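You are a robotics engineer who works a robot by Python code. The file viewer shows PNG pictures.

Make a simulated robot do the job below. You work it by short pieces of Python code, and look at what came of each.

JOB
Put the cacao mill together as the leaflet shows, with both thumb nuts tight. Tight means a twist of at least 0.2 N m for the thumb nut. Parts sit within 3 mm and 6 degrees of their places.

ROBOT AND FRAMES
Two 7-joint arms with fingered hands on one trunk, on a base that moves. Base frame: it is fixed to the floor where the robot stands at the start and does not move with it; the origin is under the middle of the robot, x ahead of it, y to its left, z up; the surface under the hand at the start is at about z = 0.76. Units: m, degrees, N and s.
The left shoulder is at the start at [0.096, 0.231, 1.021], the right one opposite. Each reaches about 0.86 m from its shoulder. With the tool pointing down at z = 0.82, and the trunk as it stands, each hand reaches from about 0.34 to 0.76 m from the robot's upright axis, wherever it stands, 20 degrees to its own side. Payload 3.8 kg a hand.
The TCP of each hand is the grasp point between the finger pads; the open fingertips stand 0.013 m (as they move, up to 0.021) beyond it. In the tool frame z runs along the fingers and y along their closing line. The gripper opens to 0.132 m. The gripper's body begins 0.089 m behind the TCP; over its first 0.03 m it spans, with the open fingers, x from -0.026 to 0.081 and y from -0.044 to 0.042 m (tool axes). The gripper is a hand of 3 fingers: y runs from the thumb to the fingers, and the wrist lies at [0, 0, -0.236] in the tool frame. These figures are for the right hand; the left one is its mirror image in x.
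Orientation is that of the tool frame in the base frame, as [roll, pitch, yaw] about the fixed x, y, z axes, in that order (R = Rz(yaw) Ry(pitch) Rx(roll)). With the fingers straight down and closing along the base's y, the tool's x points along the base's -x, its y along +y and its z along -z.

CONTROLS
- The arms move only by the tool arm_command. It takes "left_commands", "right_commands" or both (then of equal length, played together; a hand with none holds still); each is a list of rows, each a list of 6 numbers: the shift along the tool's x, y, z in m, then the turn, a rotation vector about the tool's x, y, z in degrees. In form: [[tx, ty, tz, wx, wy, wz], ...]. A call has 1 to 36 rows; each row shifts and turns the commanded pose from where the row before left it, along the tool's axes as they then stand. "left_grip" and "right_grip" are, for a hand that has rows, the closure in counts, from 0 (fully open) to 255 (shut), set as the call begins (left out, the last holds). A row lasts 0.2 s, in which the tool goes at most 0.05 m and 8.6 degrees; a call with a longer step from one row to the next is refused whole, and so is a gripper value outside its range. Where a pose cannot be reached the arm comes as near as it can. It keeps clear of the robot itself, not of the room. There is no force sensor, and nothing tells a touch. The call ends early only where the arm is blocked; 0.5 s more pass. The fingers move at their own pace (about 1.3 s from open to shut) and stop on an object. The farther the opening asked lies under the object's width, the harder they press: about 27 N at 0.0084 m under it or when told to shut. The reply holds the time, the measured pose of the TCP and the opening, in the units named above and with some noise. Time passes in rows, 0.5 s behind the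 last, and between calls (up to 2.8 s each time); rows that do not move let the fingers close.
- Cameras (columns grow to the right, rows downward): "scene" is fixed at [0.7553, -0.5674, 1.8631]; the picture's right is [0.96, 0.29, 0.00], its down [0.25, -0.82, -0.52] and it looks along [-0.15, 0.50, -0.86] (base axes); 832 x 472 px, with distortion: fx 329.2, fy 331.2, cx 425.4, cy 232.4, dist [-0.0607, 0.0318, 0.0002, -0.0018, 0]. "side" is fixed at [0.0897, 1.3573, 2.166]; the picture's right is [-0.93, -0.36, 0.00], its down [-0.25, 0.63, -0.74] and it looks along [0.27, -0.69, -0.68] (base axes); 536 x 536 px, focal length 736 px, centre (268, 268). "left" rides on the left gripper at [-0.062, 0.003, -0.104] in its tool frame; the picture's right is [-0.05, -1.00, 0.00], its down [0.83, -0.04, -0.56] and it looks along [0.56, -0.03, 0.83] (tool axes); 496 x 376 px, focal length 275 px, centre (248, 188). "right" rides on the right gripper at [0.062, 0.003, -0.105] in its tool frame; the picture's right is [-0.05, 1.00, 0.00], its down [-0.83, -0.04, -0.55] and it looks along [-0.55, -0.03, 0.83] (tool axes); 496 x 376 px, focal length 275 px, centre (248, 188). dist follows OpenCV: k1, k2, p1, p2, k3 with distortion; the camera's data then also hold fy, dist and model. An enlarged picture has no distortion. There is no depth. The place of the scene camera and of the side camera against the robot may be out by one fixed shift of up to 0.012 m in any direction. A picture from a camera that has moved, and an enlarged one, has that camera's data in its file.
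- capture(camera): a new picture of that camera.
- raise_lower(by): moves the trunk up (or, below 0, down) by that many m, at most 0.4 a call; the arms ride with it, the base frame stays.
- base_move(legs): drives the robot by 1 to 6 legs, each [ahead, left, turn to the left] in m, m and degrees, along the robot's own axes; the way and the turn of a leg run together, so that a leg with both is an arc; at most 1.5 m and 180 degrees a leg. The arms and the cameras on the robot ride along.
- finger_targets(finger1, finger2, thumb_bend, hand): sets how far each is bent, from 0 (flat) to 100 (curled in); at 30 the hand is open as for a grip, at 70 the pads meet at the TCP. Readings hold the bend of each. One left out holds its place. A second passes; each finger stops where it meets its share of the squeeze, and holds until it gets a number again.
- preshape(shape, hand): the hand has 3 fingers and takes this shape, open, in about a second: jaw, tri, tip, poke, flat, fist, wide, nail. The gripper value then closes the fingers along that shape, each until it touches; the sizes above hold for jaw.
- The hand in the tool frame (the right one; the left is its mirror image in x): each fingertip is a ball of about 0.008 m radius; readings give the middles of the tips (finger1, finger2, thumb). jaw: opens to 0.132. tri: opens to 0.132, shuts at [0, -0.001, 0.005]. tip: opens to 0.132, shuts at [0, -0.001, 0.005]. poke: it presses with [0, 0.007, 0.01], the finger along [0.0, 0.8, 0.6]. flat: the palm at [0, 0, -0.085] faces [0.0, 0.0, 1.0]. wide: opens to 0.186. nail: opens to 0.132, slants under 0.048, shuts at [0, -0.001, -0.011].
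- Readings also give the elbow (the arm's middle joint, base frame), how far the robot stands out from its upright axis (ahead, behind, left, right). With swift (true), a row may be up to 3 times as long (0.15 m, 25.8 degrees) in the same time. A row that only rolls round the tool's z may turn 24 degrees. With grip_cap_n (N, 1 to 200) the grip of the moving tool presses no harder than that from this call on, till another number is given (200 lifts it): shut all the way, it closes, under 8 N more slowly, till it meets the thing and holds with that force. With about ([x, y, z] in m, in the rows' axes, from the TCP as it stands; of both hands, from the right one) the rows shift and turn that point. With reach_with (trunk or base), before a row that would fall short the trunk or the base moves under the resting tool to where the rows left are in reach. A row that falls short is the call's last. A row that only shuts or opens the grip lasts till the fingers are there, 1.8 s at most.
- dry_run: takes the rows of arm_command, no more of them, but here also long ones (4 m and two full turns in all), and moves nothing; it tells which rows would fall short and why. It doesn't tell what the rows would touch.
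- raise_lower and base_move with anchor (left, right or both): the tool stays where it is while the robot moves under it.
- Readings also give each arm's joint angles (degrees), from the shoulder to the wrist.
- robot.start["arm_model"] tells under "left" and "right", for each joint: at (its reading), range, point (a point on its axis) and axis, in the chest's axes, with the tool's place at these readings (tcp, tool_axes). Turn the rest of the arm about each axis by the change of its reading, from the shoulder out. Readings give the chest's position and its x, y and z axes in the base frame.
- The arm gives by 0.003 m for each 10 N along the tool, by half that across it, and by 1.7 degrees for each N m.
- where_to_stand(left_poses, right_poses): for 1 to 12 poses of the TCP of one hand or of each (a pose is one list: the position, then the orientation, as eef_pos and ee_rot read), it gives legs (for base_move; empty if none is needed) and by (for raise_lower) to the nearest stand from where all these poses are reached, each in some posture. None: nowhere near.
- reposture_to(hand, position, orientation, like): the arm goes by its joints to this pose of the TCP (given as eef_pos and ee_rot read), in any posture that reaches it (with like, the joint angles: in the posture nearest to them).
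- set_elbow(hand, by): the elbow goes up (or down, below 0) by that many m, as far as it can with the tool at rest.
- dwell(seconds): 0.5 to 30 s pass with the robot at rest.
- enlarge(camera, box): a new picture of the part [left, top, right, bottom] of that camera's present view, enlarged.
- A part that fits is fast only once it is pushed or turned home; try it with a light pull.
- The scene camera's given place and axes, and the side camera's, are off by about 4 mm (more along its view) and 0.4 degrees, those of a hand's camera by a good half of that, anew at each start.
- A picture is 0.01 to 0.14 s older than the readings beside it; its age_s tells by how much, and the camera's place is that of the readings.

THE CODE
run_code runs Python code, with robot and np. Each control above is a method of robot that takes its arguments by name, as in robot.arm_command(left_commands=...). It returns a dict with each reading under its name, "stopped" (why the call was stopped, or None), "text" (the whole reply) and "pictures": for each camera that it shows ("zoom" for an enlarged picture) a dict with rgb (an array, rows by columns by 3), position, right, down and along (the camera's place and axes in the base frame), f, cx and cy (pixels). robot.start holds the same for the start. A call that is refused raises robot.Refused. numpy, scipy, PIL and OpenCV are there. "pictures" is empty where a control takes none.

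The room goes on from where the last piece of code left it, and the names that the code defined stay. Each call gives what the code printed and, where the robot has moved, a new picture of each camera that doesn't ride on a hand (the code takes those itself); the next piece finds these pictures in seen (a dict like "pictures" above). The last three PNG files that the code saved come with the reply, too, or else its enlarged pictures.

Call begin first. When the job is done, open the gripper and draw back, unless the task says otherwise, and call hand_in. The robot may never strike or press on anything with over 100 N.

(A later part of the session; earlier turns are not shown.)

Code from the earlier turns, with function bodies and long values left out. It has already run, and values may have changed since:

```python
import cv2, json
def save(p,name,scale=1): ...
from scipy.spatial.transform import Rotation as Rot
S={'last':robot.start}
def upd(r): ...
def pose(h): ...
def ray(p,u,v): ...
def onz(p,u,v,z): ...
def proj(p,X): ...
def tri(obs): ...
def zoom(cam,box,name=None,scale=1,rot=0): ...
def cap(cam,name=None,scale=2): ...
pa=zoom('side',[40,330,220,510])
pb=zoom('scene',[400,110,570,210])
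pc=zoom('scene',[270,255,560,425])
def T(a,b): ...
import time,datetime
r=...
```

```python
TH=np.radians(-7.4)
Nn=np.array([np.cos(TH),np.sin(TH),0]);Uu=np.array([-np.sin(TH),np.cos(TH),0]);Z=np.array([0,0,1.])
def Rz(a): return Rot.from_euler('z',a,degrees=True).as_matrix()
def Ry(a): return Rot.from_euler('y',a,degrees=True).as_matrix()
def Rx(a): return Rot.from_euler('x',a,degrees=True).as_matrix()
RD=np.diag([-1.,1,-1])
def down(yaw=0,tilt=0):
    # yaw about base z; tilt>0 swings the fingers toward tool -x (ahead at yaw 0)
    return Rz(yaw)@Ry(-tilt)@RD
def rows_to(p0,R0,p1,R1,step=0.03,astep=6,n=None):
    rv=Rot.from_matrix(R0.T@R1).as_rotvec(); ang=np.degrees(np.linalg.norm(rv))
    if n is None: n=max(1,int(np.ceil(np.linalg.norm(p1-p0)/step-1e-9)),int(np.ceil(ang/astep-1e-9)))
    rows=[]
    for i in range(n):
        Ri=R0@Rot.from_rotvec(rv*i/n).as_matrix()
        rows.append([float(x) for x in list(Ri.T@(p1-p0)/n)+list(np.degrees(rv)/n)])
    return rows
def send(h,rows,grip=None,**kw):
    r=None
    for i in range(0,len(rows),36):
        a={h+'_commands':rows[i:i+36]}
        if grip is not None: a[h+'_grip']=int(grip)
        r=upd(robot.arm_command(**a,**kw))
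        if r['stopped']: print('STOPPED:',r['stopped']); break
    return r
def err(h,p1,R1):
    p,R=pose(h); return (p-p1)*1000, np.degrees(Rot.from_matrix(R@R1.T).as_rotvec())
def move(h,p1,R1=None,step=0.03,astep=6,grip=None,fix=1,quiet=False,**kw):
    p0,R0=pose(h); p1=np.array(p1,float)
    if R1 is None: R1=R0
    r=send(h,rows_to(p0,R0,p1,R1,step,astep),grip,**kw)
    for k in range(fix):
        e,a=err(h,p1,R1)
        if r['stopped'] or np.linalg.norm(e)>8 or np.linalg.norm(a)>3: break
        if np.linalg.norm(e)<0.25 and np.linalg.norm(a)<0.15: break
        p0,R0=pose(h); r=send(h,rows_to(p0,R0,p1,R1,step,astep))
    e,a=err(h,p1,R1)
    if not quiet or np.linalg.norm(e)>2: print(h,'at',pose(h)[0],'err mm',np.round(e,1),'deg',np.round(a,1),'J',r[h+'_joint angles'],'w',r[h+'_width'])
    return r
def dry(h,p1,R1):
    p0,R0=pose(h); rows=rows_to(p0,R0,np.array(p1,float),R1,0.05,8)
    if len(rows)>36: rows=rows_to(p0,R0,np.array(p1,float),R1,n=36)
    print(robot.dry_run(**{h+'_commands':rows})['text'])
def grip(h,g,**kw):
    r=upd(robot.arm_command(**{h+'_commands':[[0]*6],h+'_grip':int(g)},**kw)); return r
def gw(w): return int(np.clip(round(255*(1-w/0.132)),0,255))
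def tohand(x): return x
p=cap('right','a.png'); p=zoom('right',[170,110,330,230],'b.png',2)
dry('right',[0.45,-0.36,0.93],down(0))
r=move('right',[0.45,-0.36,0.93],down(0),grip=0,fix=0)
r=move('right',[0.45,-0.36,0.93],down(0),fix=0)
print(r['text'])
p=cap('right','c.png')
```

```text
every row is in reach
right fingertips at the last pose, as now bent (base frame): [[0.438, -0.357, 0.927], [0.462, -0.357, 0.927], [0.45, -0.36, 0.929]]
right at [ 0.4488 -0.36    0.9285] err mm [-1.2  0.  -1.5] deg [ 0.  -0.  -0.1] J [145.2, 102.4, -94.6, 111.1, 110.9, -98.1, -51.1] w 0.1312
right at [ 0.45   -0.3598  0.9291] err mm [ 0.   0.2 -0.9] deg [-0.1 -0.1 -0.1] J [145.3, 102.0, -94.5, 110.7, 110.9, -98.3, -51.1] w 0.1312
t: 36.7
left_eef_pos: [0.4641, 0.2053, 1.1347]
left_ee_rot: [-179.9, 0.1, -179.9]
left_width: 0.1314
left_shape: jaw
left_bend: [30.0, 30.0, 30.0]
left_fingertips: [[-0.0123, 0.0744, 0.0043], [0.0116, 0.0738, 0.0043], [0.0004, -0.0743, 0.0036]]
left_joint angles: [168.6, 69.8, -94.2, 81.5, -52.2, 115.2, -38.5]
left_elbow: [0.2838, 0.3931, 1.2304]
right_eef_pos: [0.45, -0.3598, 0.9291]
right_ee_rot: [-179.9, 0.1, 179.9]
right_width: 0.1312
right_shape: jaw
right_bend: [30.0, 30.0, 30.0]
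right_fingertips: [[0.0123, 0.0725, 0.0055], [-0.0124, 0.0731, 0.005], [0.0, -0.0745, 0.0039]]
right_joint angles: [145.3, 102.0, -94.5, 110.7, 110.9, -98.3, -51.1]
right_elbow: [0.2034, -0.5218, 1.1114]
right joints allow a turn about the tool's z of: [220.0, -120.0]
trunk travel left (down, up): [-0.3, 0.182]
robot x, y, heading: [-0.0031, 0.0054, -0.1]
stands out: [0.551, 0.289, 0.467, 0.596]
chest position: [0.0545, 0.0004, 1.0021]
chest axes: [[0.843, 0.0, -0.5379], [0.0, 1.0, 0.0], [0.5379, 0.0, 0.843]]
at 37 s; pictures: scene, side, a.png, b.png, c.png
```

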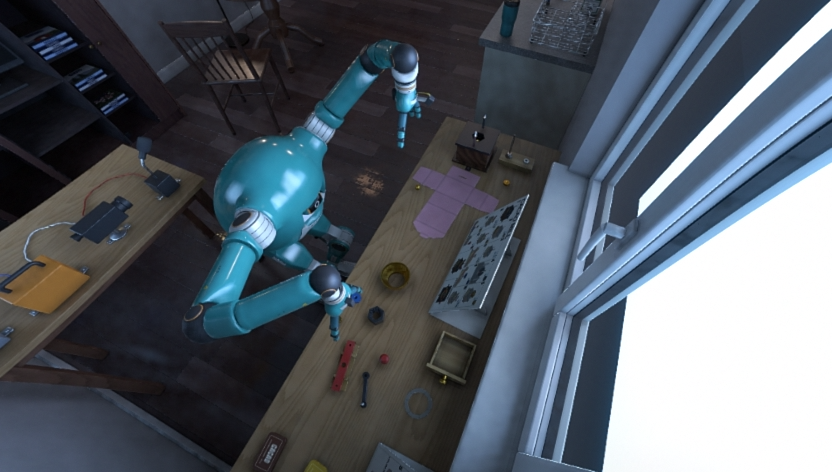

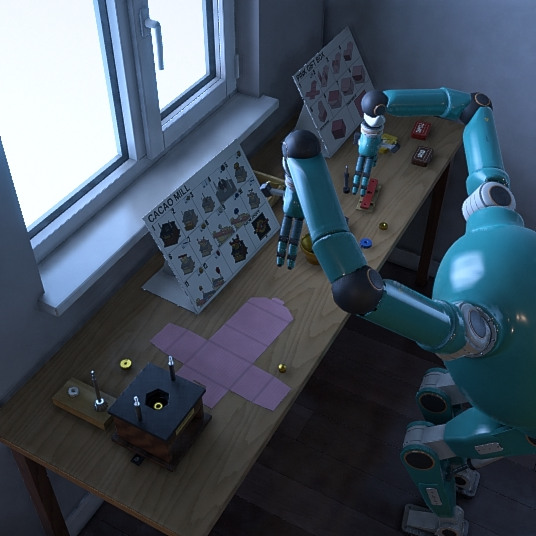

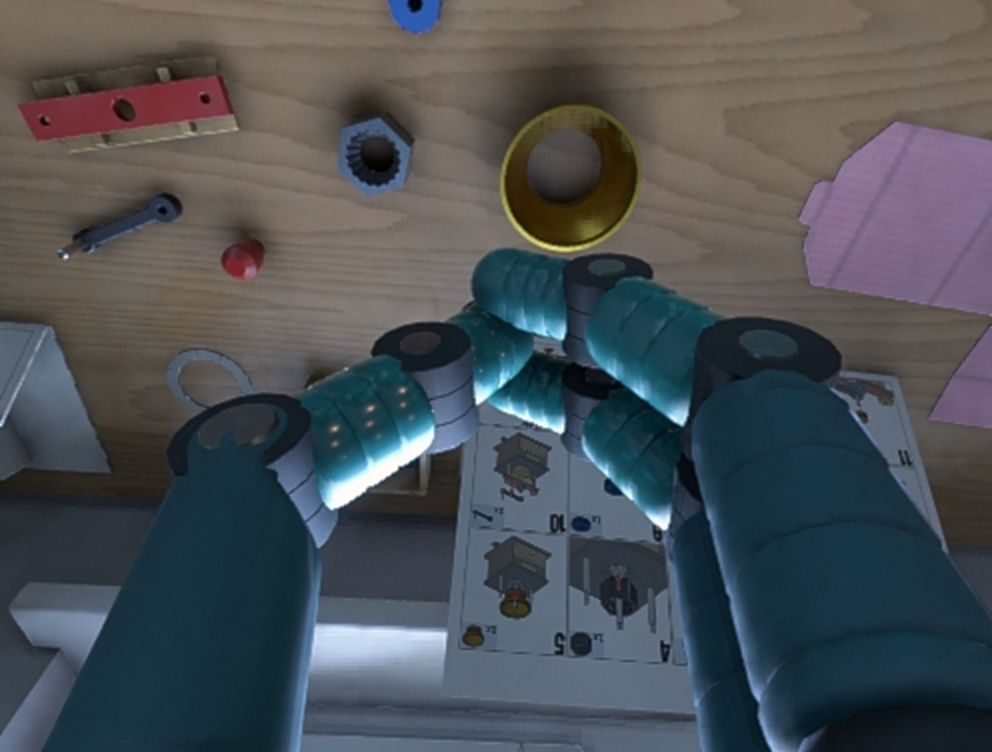

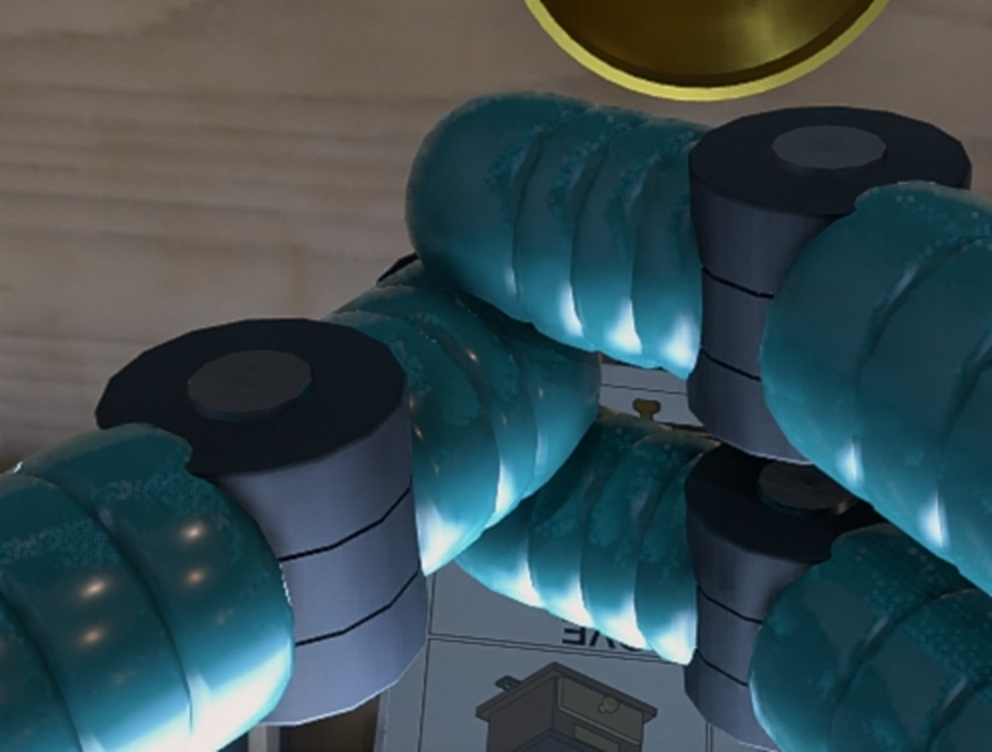

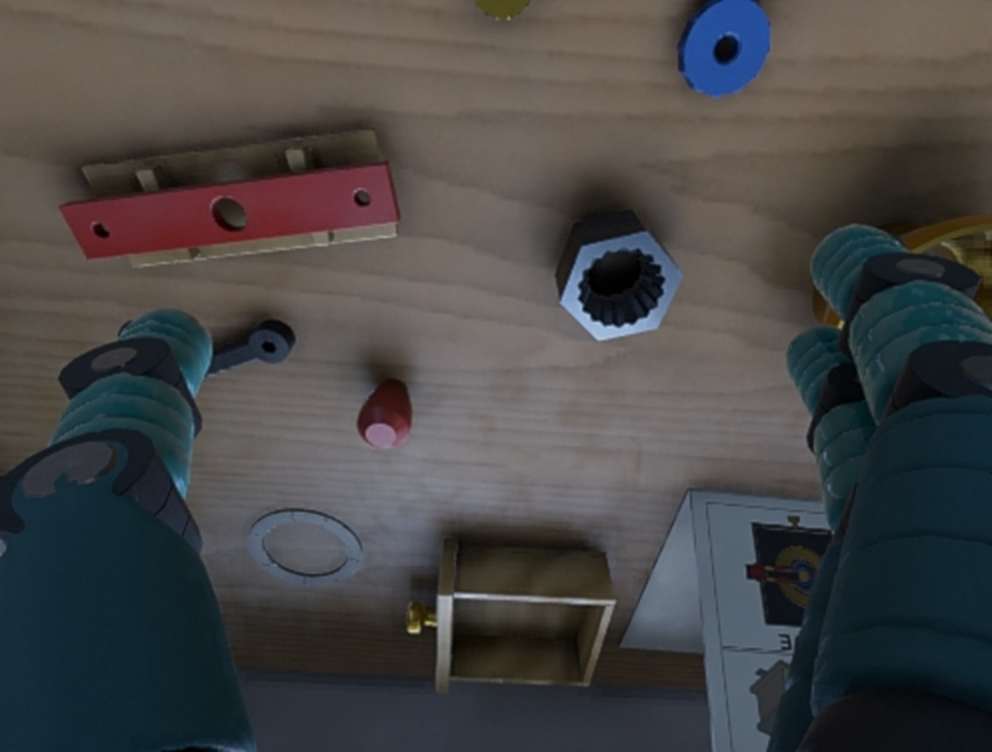

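```python
def campose(p): return np.array(p['position']), np.stack([p['right'],p['down'],p['along']],1)
def mosaic(cam,k=2):
    W,H=496,376; out=np.zeros((H*k,W*k,3),np.uint8); first=None
    for i in range(k):
        for j in range(k):
            q=zoom(cam,[j*W//k,i*H//k,(j+1)*W//k,(i+1)*H//k])
            out[i*H:(i+1)*H,j*W:(j+1)*W]=q['rgb']
            if first is None: first=q
    p=dict(first); p['rgb']=out; p['cam']=cam
    if cam in('left','right'): p['tcp']=pose(cam)
    return p
V=[]
t0=time.time()
m=mosaic('right'); print({k:v for k,v in m.items() if k!='rgb'},time.time()-t0); V.append(m)
for pos,yaw,tilt in [([0.45,-0.42,0.93],-40,0),([0.50,-0.34,0.93],-75,0),([0.48,-0.40,0.90],-20,-15),([0.45,-0.40,0.96],0,-20),([0.45,-0.45,0.93],35,0),([0.50,-0.48,0.93],75,0),([0.52,-0.45,0.92],110,0),([0.42,-0.40,0.88],10,15),([0.55,-0.40,0.93],0,0)]:
    move('right',pos,down(yaw,tilt),fix=0); upd(robot.dwell(seconds=0.5))
    V.append(mosaic('right'))
print(time.time()-t0)
save(np.vstack([np.hstack([cv2.resize(V[i*3+j+1]['rgb'],(496,376),interpolation=cv2.INTER_AREA) for j in range(3)]) for i in range(3)]),'a.png')
```

```text
{'position': array([ 0.3877, -0.3562,  1.0333]), 'right': array([0.0513, 0.9987, 0.0001]), 'down': array([ 0.8303, -0.0427,  0.5557]), 'along': array([ 0.555 , -0.0284, -0.8313]), 'f': 550.9, 'cx': 496.0, 'cy': 376.0, 'age_s': 0.035, 'cam': 'right', 'tcp': (array([ 0.45  , -0.3598,  0.9291]), array([[-1.    ,  0.0017,  0.0017],
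       [ 0.0017,  1.    , -0.0017],
       [-0.0017, -0.0017, -1.    ]]))} 2.451326847076416
right at [ 0.4503 -0.4199  0.9318] err mm [0.3 0.1 1.8] deg [ 0.3 -0.1 -0. ] J [142.5, 107.1, -92.8, 104.8, 108.5, -100.8, -21.8] w 0.1312
right at [ 0.502  -0.3385  0.9317] err mm [2.  1.5 1.7] deg [ 0.1 -0.2 -0.2] J [148.6, 92.3, -101.0, 100.6, 111.6, -94.9, 22.2] w 0.1312
right at [ 0.4781 -0.4006  0.8976] err mm [-1.9 -0.6 -2.4] deg [-0.3  0.1 -0.3] J [136.6, 93.9, -98.2, 88.2, 117.0, -103.0, -46.7] w 0.1312
right at [ 0.4511 -0.4014  0.961 ] err mm [ 1.1 -1.4  1. ] deg [0.5 0.1 0.1] J [150.9, 91.4, -106.1, 86.1, 119.7, -115.6, -64.5] w 0.1312
right at [ 0.4492 -0.448   0.9307] err mm [-0.8  2.   0.7] deg [-0.1 -0.1  0.3] J [148.5, 109.0, -100.1, 101.9, 106.8, -101.4, -102.0] w 0.1312
right at [ 0.4999 -0.4816  0.9277] err mm [-0.1 -1.6 -2.3] deg [ 0.2 -0.1  0.4] J [142.3, 101.7, -98.2, 86.1, 105.9, -99.6, -151.7] w 0.1312
right at [ 0.5126 -0.4604  0.9233] err mm [ -7.4 -10.4   3.3] deg [  0.2  -0.1 -10.4] J [134.9, 98.9, -89.7, 86.3, 105.6, -99.7, -172.6] w 0.1312
right at [ 0.42   -0.3983  0.88  ] err mm [0.  1.7 0. ] deg [-0.2 -0.1  0.1] J [127.6, 122.9, -83.8, 127.5, 102.6, -79.1, -66.8] w 0.1312
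right at [ 0.5537 -0.3992  0.9302] err mm [3.7 0.8 0.2] deg [-0.1  0.4  0. ] J [131.3, 88.5, -83.4, 81.9, 105.1, -101.3, -66.6] w 0.1312
37.58044195175171
at 58 s; pictures: scene, side, a.png
```

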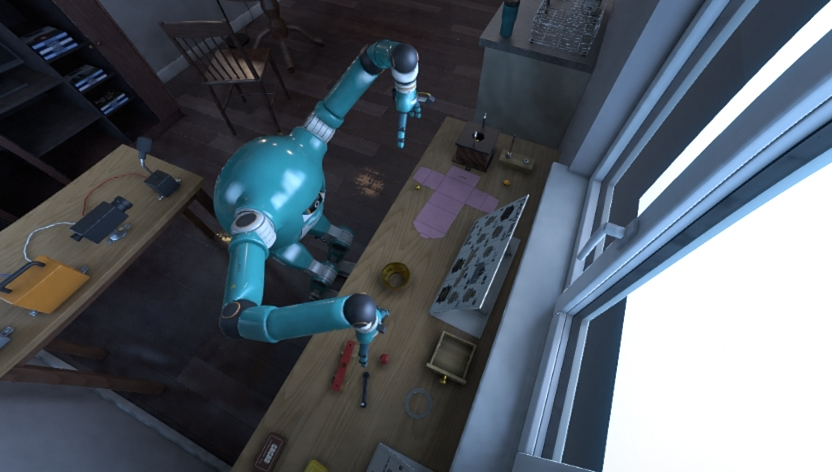

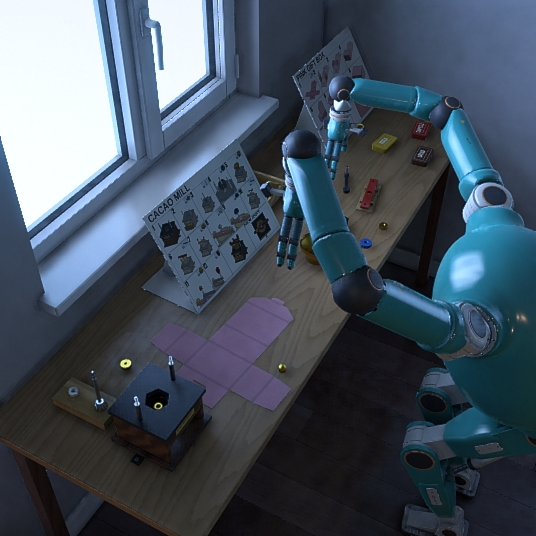

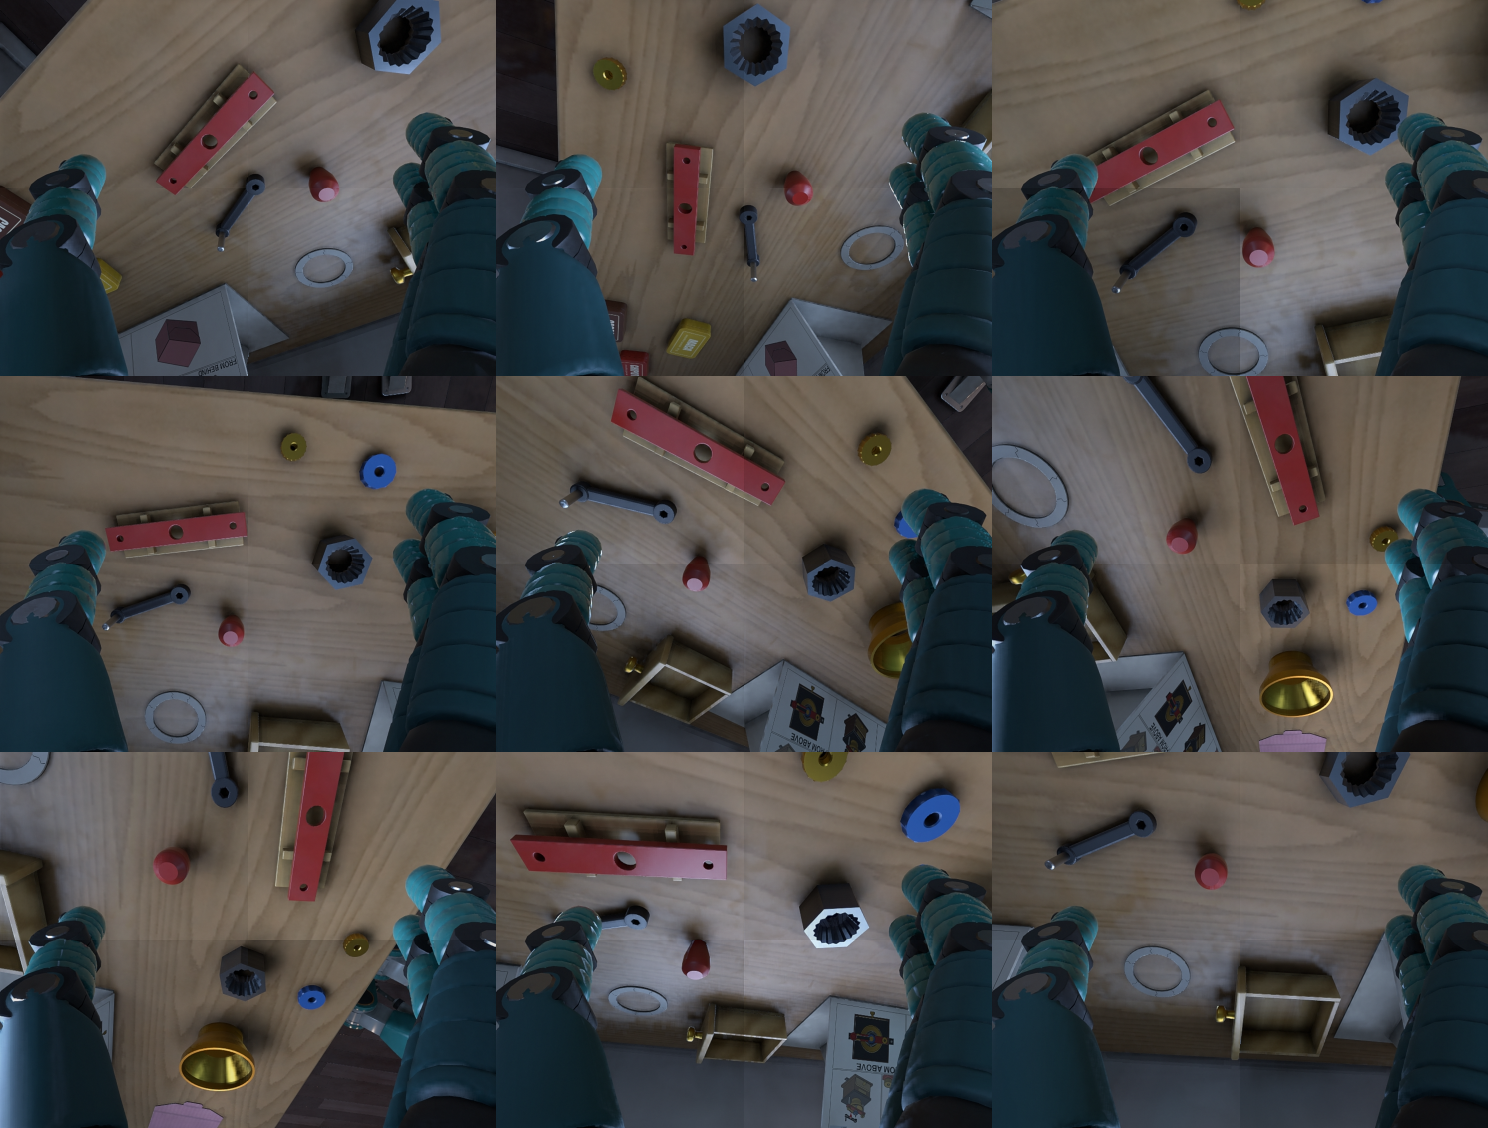

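```python
from scipy.optimize import least_squares
from scipy import ndimage as ndi
def corr(p,c):
    # c: 3 shift (m, camera axes) + 3 rotvec (rad, camera axes)
    o,R=campose(p); U,_,Vt=np.linalg.svd(R); R=U@Vt
    q=dict(p); q['position']=o+R@c[:3]; R2=R@Rot.from_rotvec(c[3:6]).as_matrix()
    q['right'],q['down'],q['along']=R2[:,0],R2[:,1],R2[:,2]; return q
def samp(img,uv):
    return cv2.remap(img,(uv[...,0]-0.5).astype(np.float32),(uv[...,1]-0.5).astype(np.float32),cv2.INTER_LINEAR,borderValue=0)
def woodmask(rgb):
    g=cv2.GaussianBlur(rgb,(0,0),1.5).astype(np.float32)+1
    r,gg,b=g[...,0],g[...,1],g[...,2]
    m=(r/gg>1.05)&(r/gg<1.32)&(gg/b>0.98)&(gg/b<1.5)&(r>60)
    H,W=m.shape; m[H//2-2:H//2+2]=0; m[:,W//2-2:W//2+2]=0
    return cv2.erode(m.astype(np.uint8),np.ones((9,9),np.uint8),borderValue=0).astype(np.float32)
def calib(V,xr,yr,c0,z0,excl,res=0.0007,scales=(6,3,1.5),valid=None):
    xs=np.arange(*xr,res);ys=np.arange(*yr,res);X,Y=np.meshgrid(xs,ys,indexing='ij')
    ok=np.ones(X.shape,bool)
    for (x,y,rr) in excl: ok&=np.hypot(X-x,Y-y)>rr
    if valid is not None: ok&=valid(X,Y)
    L=[np.log(v['rgb'].astype(np.float32).mean(2)+5) for v in V]; M=[woodmask(v['rgb']) for v in V]
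    def uvs(v,th):
        return proj(corr(v,th),np.stack([X,Y,np.full_like(X,th[6])],-1))
    th=np.r_[c0,z0]
    for s in scales:
      for it in range(4):
        I=[];W=[];J=[]
        for v,l,m in zip(V,L,M):
            uv=uvs(v,th); w=(samp(m,uv)>0.99)&ok&(np.hypot(X-v['position'][0],Y-v['position'][1])<0.3); wf=w.astype(np.float32)
            def bp(uv):
                a=samp(l,uv)*wf
                return cv2.GaussianBlur(a,(0,0),s)/(cv2.GaussianBlur(wf,(0,0),s)+1e-6)-cv2.GaussianBlur(a,(0,0),s*2.2)/(cv2.GaussianBlur(wf,(0,0),s*2.2)+1e-6)
            i0=bp(uv); w2=cv2.GaussianBlur(wf,(0,0),s*1.5)>0.93
            js=[]
            for k in range(7):
                d=np.zeros(7); d[k]=0.0005 if k<3 or k==6 else 0.002
                js.append(((bp(uvs(v,th+d))-bp(uvs(v,th-d)))/(2*d[k]))[::2,::2])
            I.append(i0[::2,::2]);W.append(w2[::2,::2]);J.append(np.stack(js,-1))
        I=np.array(I);W=np.array(W).astype(np.float32);J=np.array(J)
        sg=1.48*np.median(np.abs(I[W>0])); W*=(np.abs(I)<4*sg)
        n=W.sum(0)+1e-9; Im=(I*W).sum(0)/n; Jm=(J*W[...,None]).sum(0)/n[...,None]
        sel=(W>0)&(n>1.5)[None]
        r=(I-Im)[sel]; A=(J-Jm)[sel]; w=1/(1+(r/(0.7*sg))**2)
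        d=-np.linalg.solve((A*w[:,None]).T@A,(A*w[:,None]).T@r); th=th+d*1.3
      print(s,np.round(th[:3]*1000,2),np.round(np.degrees(th[3:6]),3),round(th[6],4),'rel res',round(float(r.std()/I[sel].std()),3),sel.sum())
    return th
t0=time.time()
ex=[(0.46,y,0.04) for y in np.arange(-0.54,-0.40,0.02)]+[(0.5,-0.295,0.05),(0.576,-0.42,0.03),(0.78,-0.36,0.11),(0.52,-0.15,0.08)]
thR=calib(V,(0.34,0.72),(-0.62,-0.2),np.zeros(6),0.762,ex,valid=lambda X,Y:(X*Nn[0]+Y*Nn[1]>0.385))
print(time.time()-t0)
```

```text
6 [ 0.96 -0.67  3.72] [-0.064 -0.54  -0.209] 0.7583 rel res 0.299 108521
3 [ 0.51 -2.06  4.54] [-0.281 -0.468 -0.244] 0.7579 rel res 0.297 154966
1.5 [ 0.38 -1.73  4.47] [-0.235 -0.452 -0.216] 0.7581 rel res 0.394 183396
75.32784414291382
at 58 s; pictures: none, as the robot has not moved
```

```python
CAL={'right':thR[:6].copy(),'left':np.zeros(6),'side':np.zeros(6),'scene':np.zeros(6)}
def C(p,cam=None): return corr(p,CAL[cam or p['cam']])
def draw(img,p,pts,col=(255,0,0),closed=False,s=1,dots=False):
    uv=(proj(p,np.array(pts))*s-0.5)
    if dots:
        for a in uv.reshape(-1,2): cv2.circle(img,tuple(np.round(a*16).astype(int)),24,col,-1,cv2.LINE_AA,4)
    else: cv2.polylines(img,[np.round(uv*16).astype(np.int32)],closed,col,1,cv2.LINE_AA,4)
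def circ(c,r,ax=Z,n=48):
    ax=np.array(ax,float)/np.linalg.norm(ax); a=np.cross(ax,[1,0,0.] if abs(ax[0])<0.9 else [0,1.,0]); a/=np.linalg.norm(a); b=np.cross(ax,a)
    t=np.linspace(0,2*np.pi,n+1); return np.array(c)+r*(np.outer(np.cos(t),a)+np.outer(np.sin(t),b))
fts=[]
for i in range(6):
    r=upd(robot.arm_command(right_commands=[[0]*6],right_grip=0)); fts.append(r['right_fingertips'])
print(np.mean(fts,0),np.std(fts,0))
m=mosaic('right'); img=m['rgb'].copy(); img=np.clip(img*1.5,0,255).astype(np.uint8)
p0,R0=pose('right')
for q,col in [(m,(255,0,0)),(C(m),(255,255,0))]:
    for f in np.mean(fts,0):
        c=p0+R0@f; draw(img,q,circ(c,0.008,c-q['position']),col)
save(np.hstack([img[270:430,80:260],img[210:370,760:940]]),'a.png',3)
```

```text
[[ 0.0123  0.0725  0.0055]
 [-0.0124  0.0731  0.005 ]
 [ 0.     -0.0745  0.0039]] [[0. 0. 0.]
 [0. 0. 0.]
 [0. 0. 0.]]
at 60 s; pictures: scene, side, a.png
```

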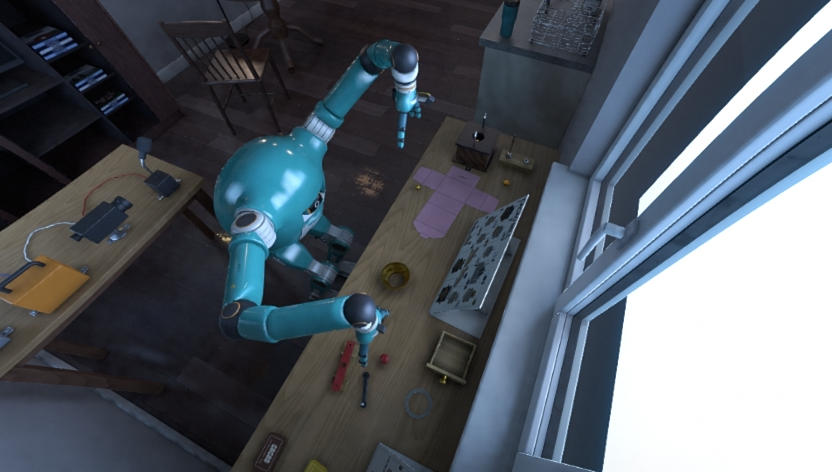

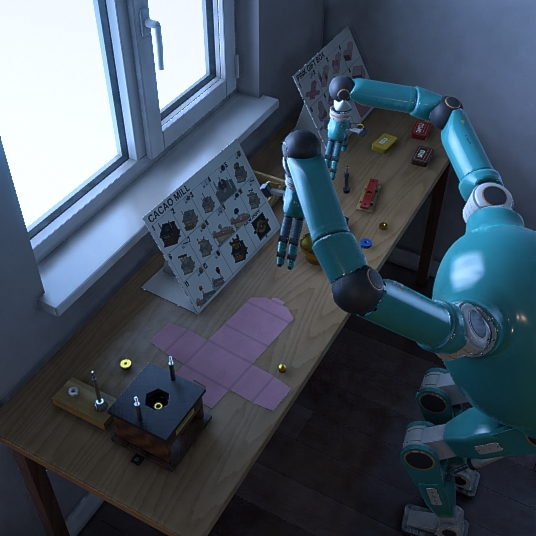

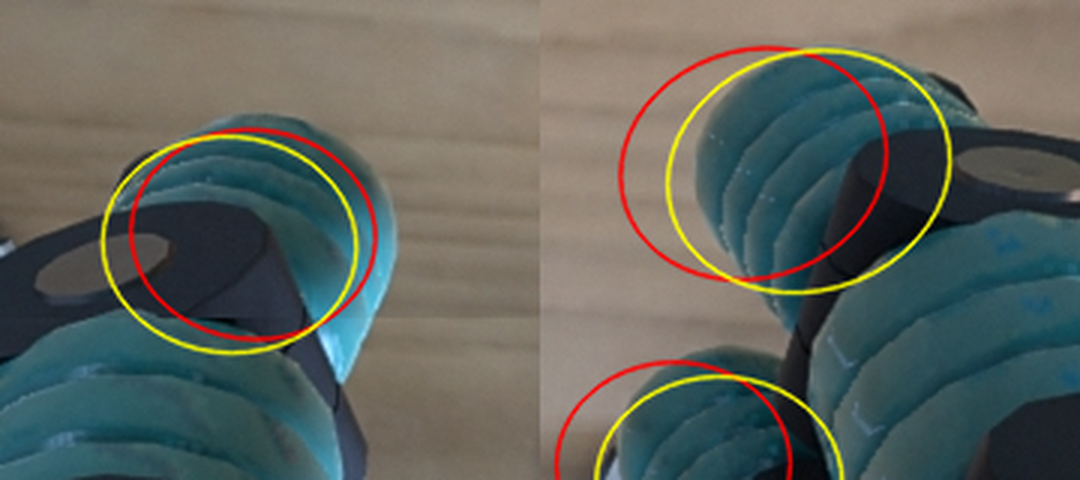

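```python
def Zs(cam,X,half,name=None,scale=2,gain=1.0):
    # zoom around world point X, half-width in metres
    p=cap(cam); q=C(p,cam); uv=proj(q,X); d=(np.array(X)-q['position'])@q['along']
    H,W=p['rgb'].shape[:2]; hw=max(half*p['f']/d,W/12); hh=hw*H/W
    u=np.clip(uv[0],hw,W-hw);v=np.clip(uv[1],hh,H-hh)
    z=zoom(cam,[round(u-hw),round(v-hh),round(u+hw),round(v+hh)]); z['cam']=cam
    if cam in('left','right'): z['tcp']=pose(cam)
    if name: save(bright(z['rgb'],gain),name,scale)
    return z
def bright(a,g): return a if g==1 else (255*(a/255.)**(1/g)).astype(np.uint8)
move('right',[0.64,-0.40,0.93],down(0,-10),fix=0); upd(robot.dwell(seconds=0.5))
d1=Zs('right',[0.78,-0.37,0.79],0.11,'a.png',2,1.3)
s1=zoom('side',[20,260,110,350],'b.png',1)
s2=zoom('scene',[520,140,660,220],'c.png',1)
```

```text
right at [ 0.6393 -0.3998  0.9298] err mm [-0.7  0.2 -0.2] deg [-0.1 -0.3 -0.1] J [132.2, 55.3, -89.0, 21.7, 99.8, -112.1, -94.8] w 0.1312
at 62 s; pictures: scene, side, a.png, b.png, c.png
```

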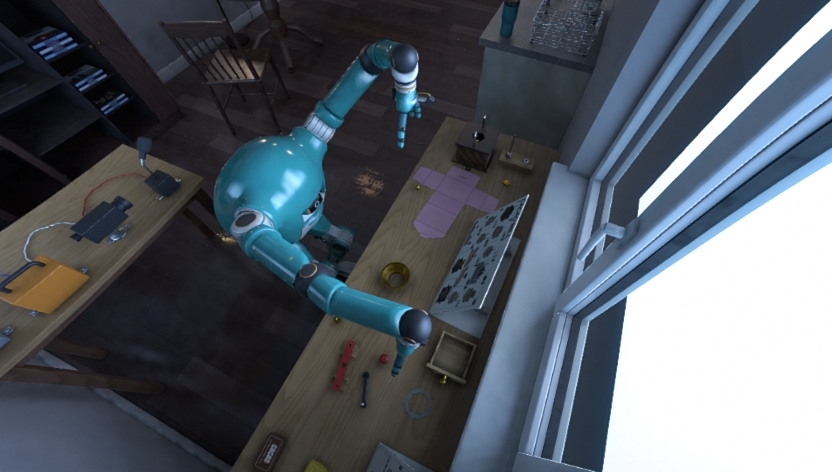

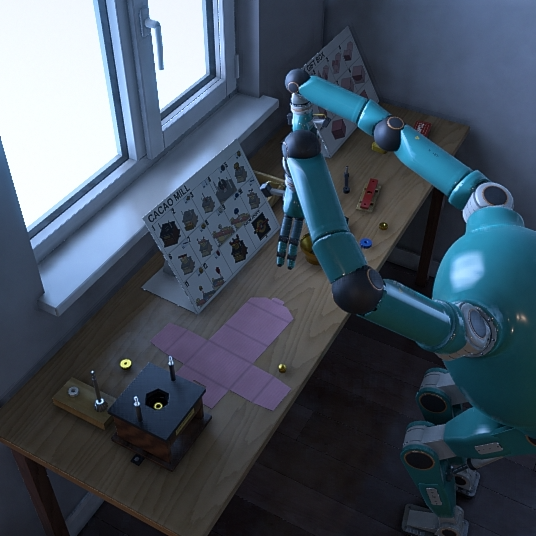

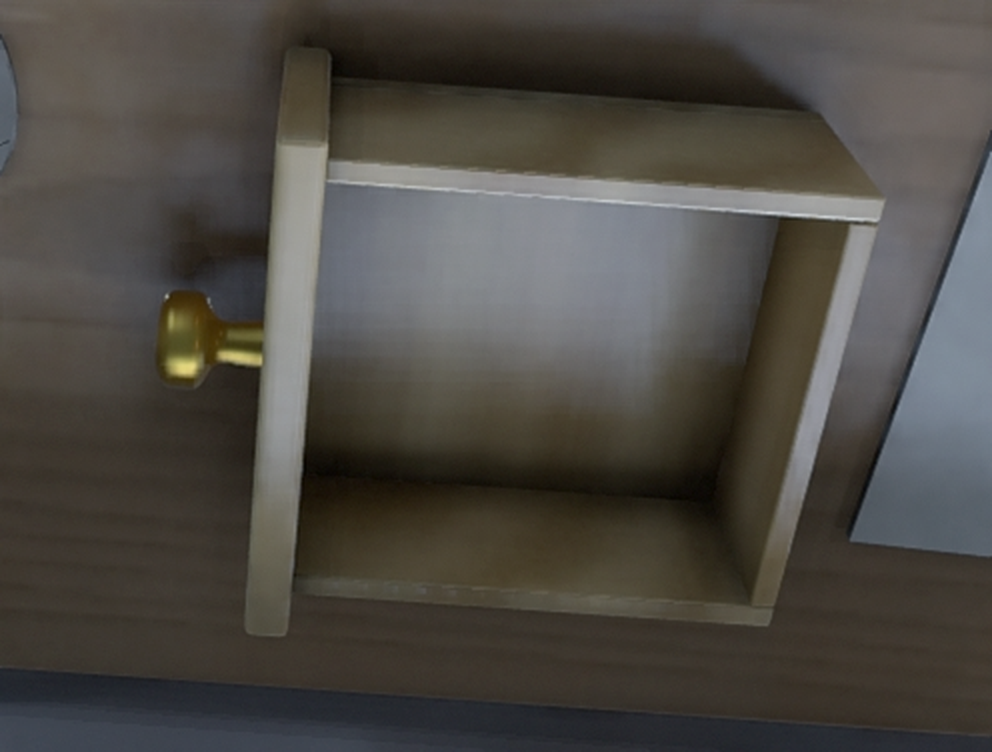

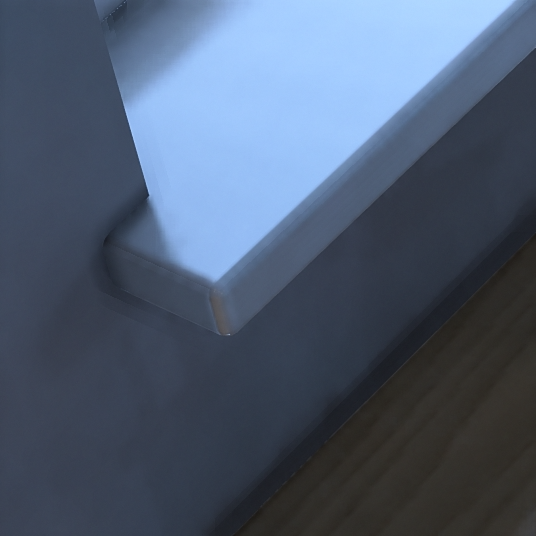

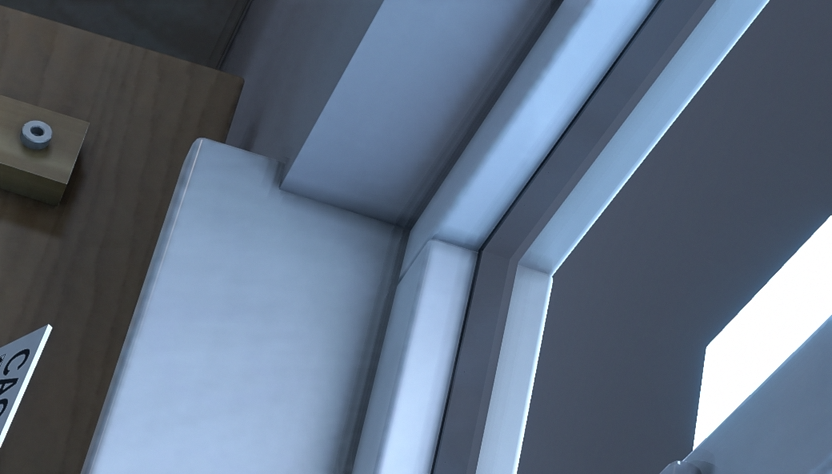

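```python
def nu(X): X=np.array(X); return np.array([X@Nn,X@Uu,X[2]])
def W(n,u,z): return n*Nn+u*Uu+z*Z
X,e=tri([(s1,215,283),(s2,200,139)]); print('sill',X,nu(X),e)
q=C(d1); ZT=0.758
def vert_h(q,base,u,v):
    o,d=ray(q,u,v); t=((base-o)[:2]@d[:2])/(d[:2]@d[:2]); P=o+d*t; return P[2],np.linalg.norm((P-base)[:2])
b=onz(q,817/2,113/2,ZT); print('back near bottom',b,vert_h(q,b,885/2,201/2))
b2=onz(q,287/2,47/2,ZT); print('panel bottom',b2,vert_h(q,b2,277/2,146/2))
b3=onz(q,331/2,78/2,ZT); print('side front bottom',b3,vert_h(q,b3,328/2,160/2))
for zt in [0.800,0.804]:
  print(zt)
  for n,u,v in [('back near',885,201),('back far',770,626),('front near',328,160),('front far',292,593)]: print(n,nu(onz(q,u/2,v/2,zt)))
  for n,u,v in [('p near out',277,146),('p near in',328,146),('p far out',245,635),('p far in',287,636)]: print(n,nu(onz(q,u/2,v/2,zt+0.004)))
for n,u,v in [('leaf corner',850,540)]: print(n,nu(onz(q,u/2,v/2,ZT)))
print(robot.where_to_stand(right_poses=[[0.775,-0.39,0.79,180,0,180+82],[0.775,-0.39,0.93,180,0,180+82]])['text'])
```

```text
sill [0.9827 0.417  0.9338] [0.9208 0.54   0.9338] [0.005707559199768687, 0.005707559199768724]
back near bottom [ 0.7338 -0.2944  0.758 ] (np.float64(0.799810230949488), np.float64(0.0004604491537635892))
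panel bottom [ 0.7121 -0.4138  0.758 ] (np.float64(0.8076040724224152), np.float64(0.00022344713613212664))
side front bottom [ 0.7202 -0.4043  0.758 ] (np.float64(0.7986697758914918), np.float64(5.502561490275991e-05))
0.8
back near [ 0.7651 -0.1972  0.8   ]
back far [ 0.8784 -0.196   0.8   ]
front near [ 0.7656 -0.3083  0.8   ]
front far [ 0.879  -0.3078  0.8   ]
p near out [ 0.7613 -0.3185  0.804 ]
p near in [ 0.7605 -0.3086  0.804 ]
p far out [ 0.8889 -0.318   0.804 ]
p far in [ 0.8883 -0.3082  0.804 ]
0.804
back near [ 0.7631 -0.1991  0.804 ]
back far [ 0.8744 -0.198   0.804 ]
front near [ 0.7635 -0.3084  0.804 ]
front far [ 0.875  -0.3079  0.804 ]
p near out [ 0.7593 -0.3184  0.808 ]
p near in [ 0.7585 -0.3087  0.808 ]
p far out [ 0.8847 -0.3179  0.808 ]
p far in [ 0.8841 -0.3083  0.808 ]
leaf corner [ 0.8878 -0.1607  0.758 ]
legs: [[0.225, 0.0, 0.0]]
by: 0.0
at 62 s; pictures: scene, side
```

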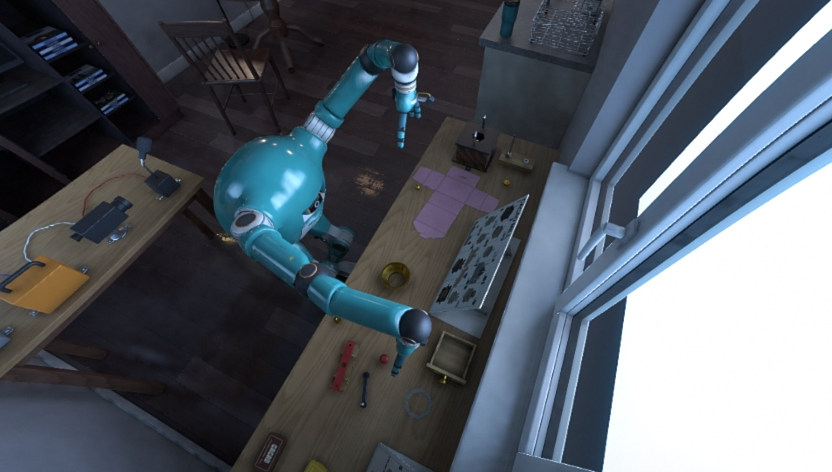

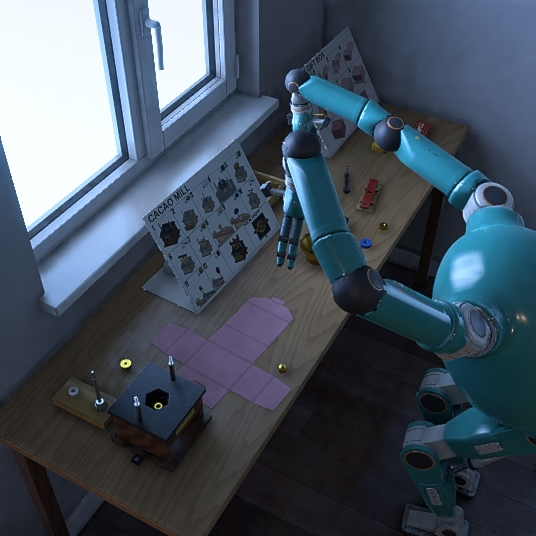

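```python
def base(): return np.array(S['last']['robot x, y, heading'])
def goto(n,u,head=-7.4,**kw):
    x,y,h=base(); P=W(n,u,0); d=Rz(-h)@(P-np.array([x,y,0]))
    dh=head-h
    if abs(dh)>1.0:
        d=Rz(-head)@(P-np.array([x,y,0])); legs=[[0,0,float(dh)],[float(d[0]),float(d[1]),0]]
    else: legs=[[float(d[0]),float(d[1]),0]]
    r=upd(robot.base_move(legs=legs,**kw))
    print('base',nu(np.r_[base()[:2],0])[:2],base()[2],'stopped',r['stopped'],'t',r['t']); return r
move('right',[0.46,-0.25,1.08],down(0),fix=0)
r=upd(robot.raise_lower(by=0.1)); print(r['text'])
r=goto(0.06,0.55); print(r['text'])
```

```text
right at [ 0.4571 -0.2486  1.0815] err mm [-2.9  1.4  1.5] deg [ 0.   0.2 -0.2] J [155.2, 79.9, -81.1, 93.2, 122.2, -115.7, -36.0] w 0.1312
t: 66.4
left_eef_pos: [0.4647, 0.2049, 1.234]
left_ee_rot: [179.9, -0.1, 180.0]
left_width: 0.1314
left_shape: jaw
left_bend: [30.0, 30.0, 30.0]
left_fingertips: [[-0.0123, 0.0744, 0.0043], [0.0116, 0.0738, 0.0043], [0.0004, -0.0743, 0.0036]]
left_joint angles: [155.3, 66.7, -90.7, 77.0, -54.2, 115.0, -41.6]
left_elbow: [0.2723, 0.3863, 1.3284]
right_eef_pos: [0.4595, -0.2498, 1.1797]
right_ee_rot: [-179.9, -0.4, 179.8]
right_width: 0.1312
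right_shape: jaw
right_bend: [30.0, 30.0, 30.0]
right_fingertips: [[0.0123, 0.0725, 0.0055], [-0.0124, 0.0731, 0.005], [0.0, -0.0745, 0.0039]]
right_joint angles: [140.8, 76.2, -76.7, 88.8, 119.5, -115.4, -39.2]
right_elbow: [0.2722, -0.4336, 1.2762]
trunk travel left (down, up): [-0.4, 0.082]
robot x, y, heading: [-0.003, 0.0054, -0.1]
stands out: [0.552, 0.28, 0.457, 0.505]
chest position: [0.034, -0.0002, 1.1008]
chest axes: [[0.9148, 0.0, -0.404], [0.0, 1.0, 0.0], [0.404, 0.0, 0.9148]]
base [0.0664 0.5512] -7.7 stopped None t 72.6
t: 72.6
left_eef_pos: [0.6204, 0.6801, 1.2348]
left_ee_rot: [-180.0, 0.0, 172.6]
left_width: 0.1314
left_shape: jaw
left_bend: [30.0, 30.0, 30.0]
left_fingertips: [[-0.0123, 0.0744, 0.0043], [0.0116, 0.0738, 0.0043], [0.0004, -0.0743, 0.0036]]
left_joint angles: [155.4, 66.6, -90.6, 76.9, -54.3, 115.1, -41.6]
left_elbow: [0.4531, 0.8866, 1.3328]
right_eef_pos: [0.5552, 0.2309, 1.1809]
right_ee_rot: [-179.9, -0.3, 172.3]
right_width: 0.1312
right_shape: jaw
right_bend: [30.0, 30.0, 30.0]
right_fingertips: [[0.0123, 0.0725, 0.0055], [-0.0124, 0.0731, 0.005], [0.0, -0.0745, 0.0039]]
right_joint angles: [140.9, 76.1, -76.7, 88.8, 119.5, -115.3, -39.1]
right_elbow: [0.3487, 0.0672, 1.2772]
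trunk travel left (down, up): [-0.4, 0.081]
robot x, y, heading: [0.1368, 0.5381, -7.7]
stands out: [0.551, 0.28, 0.457, 0.504]
chest position: [0.1661, 0.5336, 1.1011]
chest axes: [[0.9071, -0.1192, -0.4036], [0.1302, 0.9915, -0.0002], [0.4002, -0.0523, 0.9149]]
at 73 s; pictures: scene, side
```

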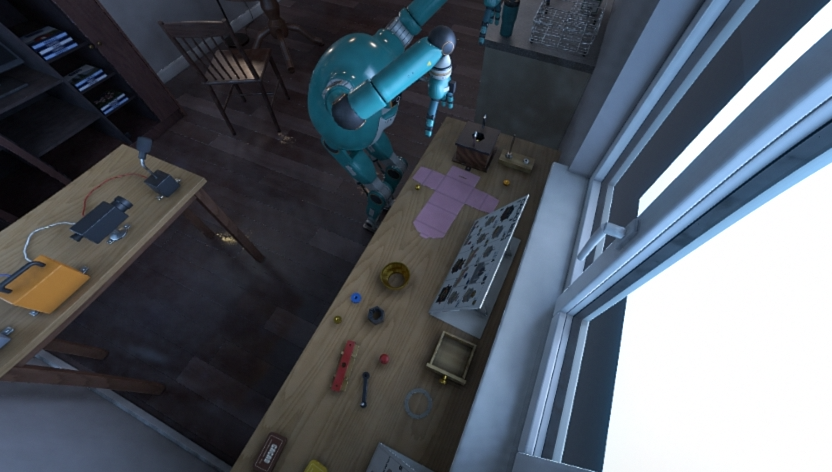

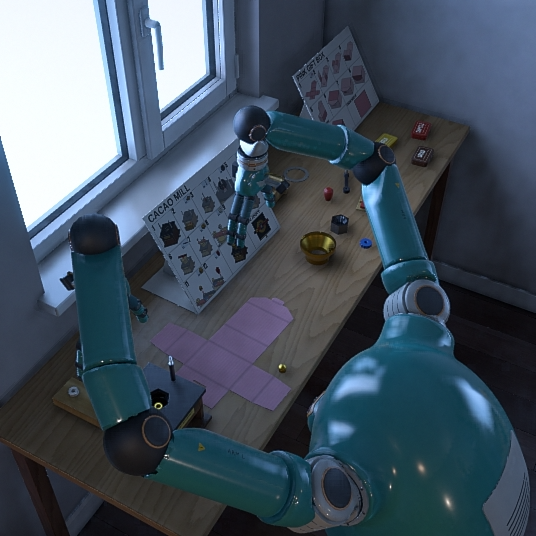

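```python
Y0=-7.4
move('right',W(0.50,0.50,1.10),down(Y0+40,10),fix=0); upd(robot.dwell(seconds=0.5))
m1=mosaic('right'); save(bright(m1['rgb'],1.3),'a.png')
l1=cap('left'); save(bright(l1['rgb'],1.3),'b.png',2)
s=zoom('scene',[440,0,640,113],'c.png')
```

```text
right at [0.5607 0.4309 1.0994] err mm [ 0.5 -0.5 -0.6] deg [ 0.1 -0.2  0.1] J [137.8, 59.4, -75.2, 106.0, 115.2, -90.3, -50.5] w 0.1312
at 75 s; pictures: scene, side, a.png, b.png, c.png
```

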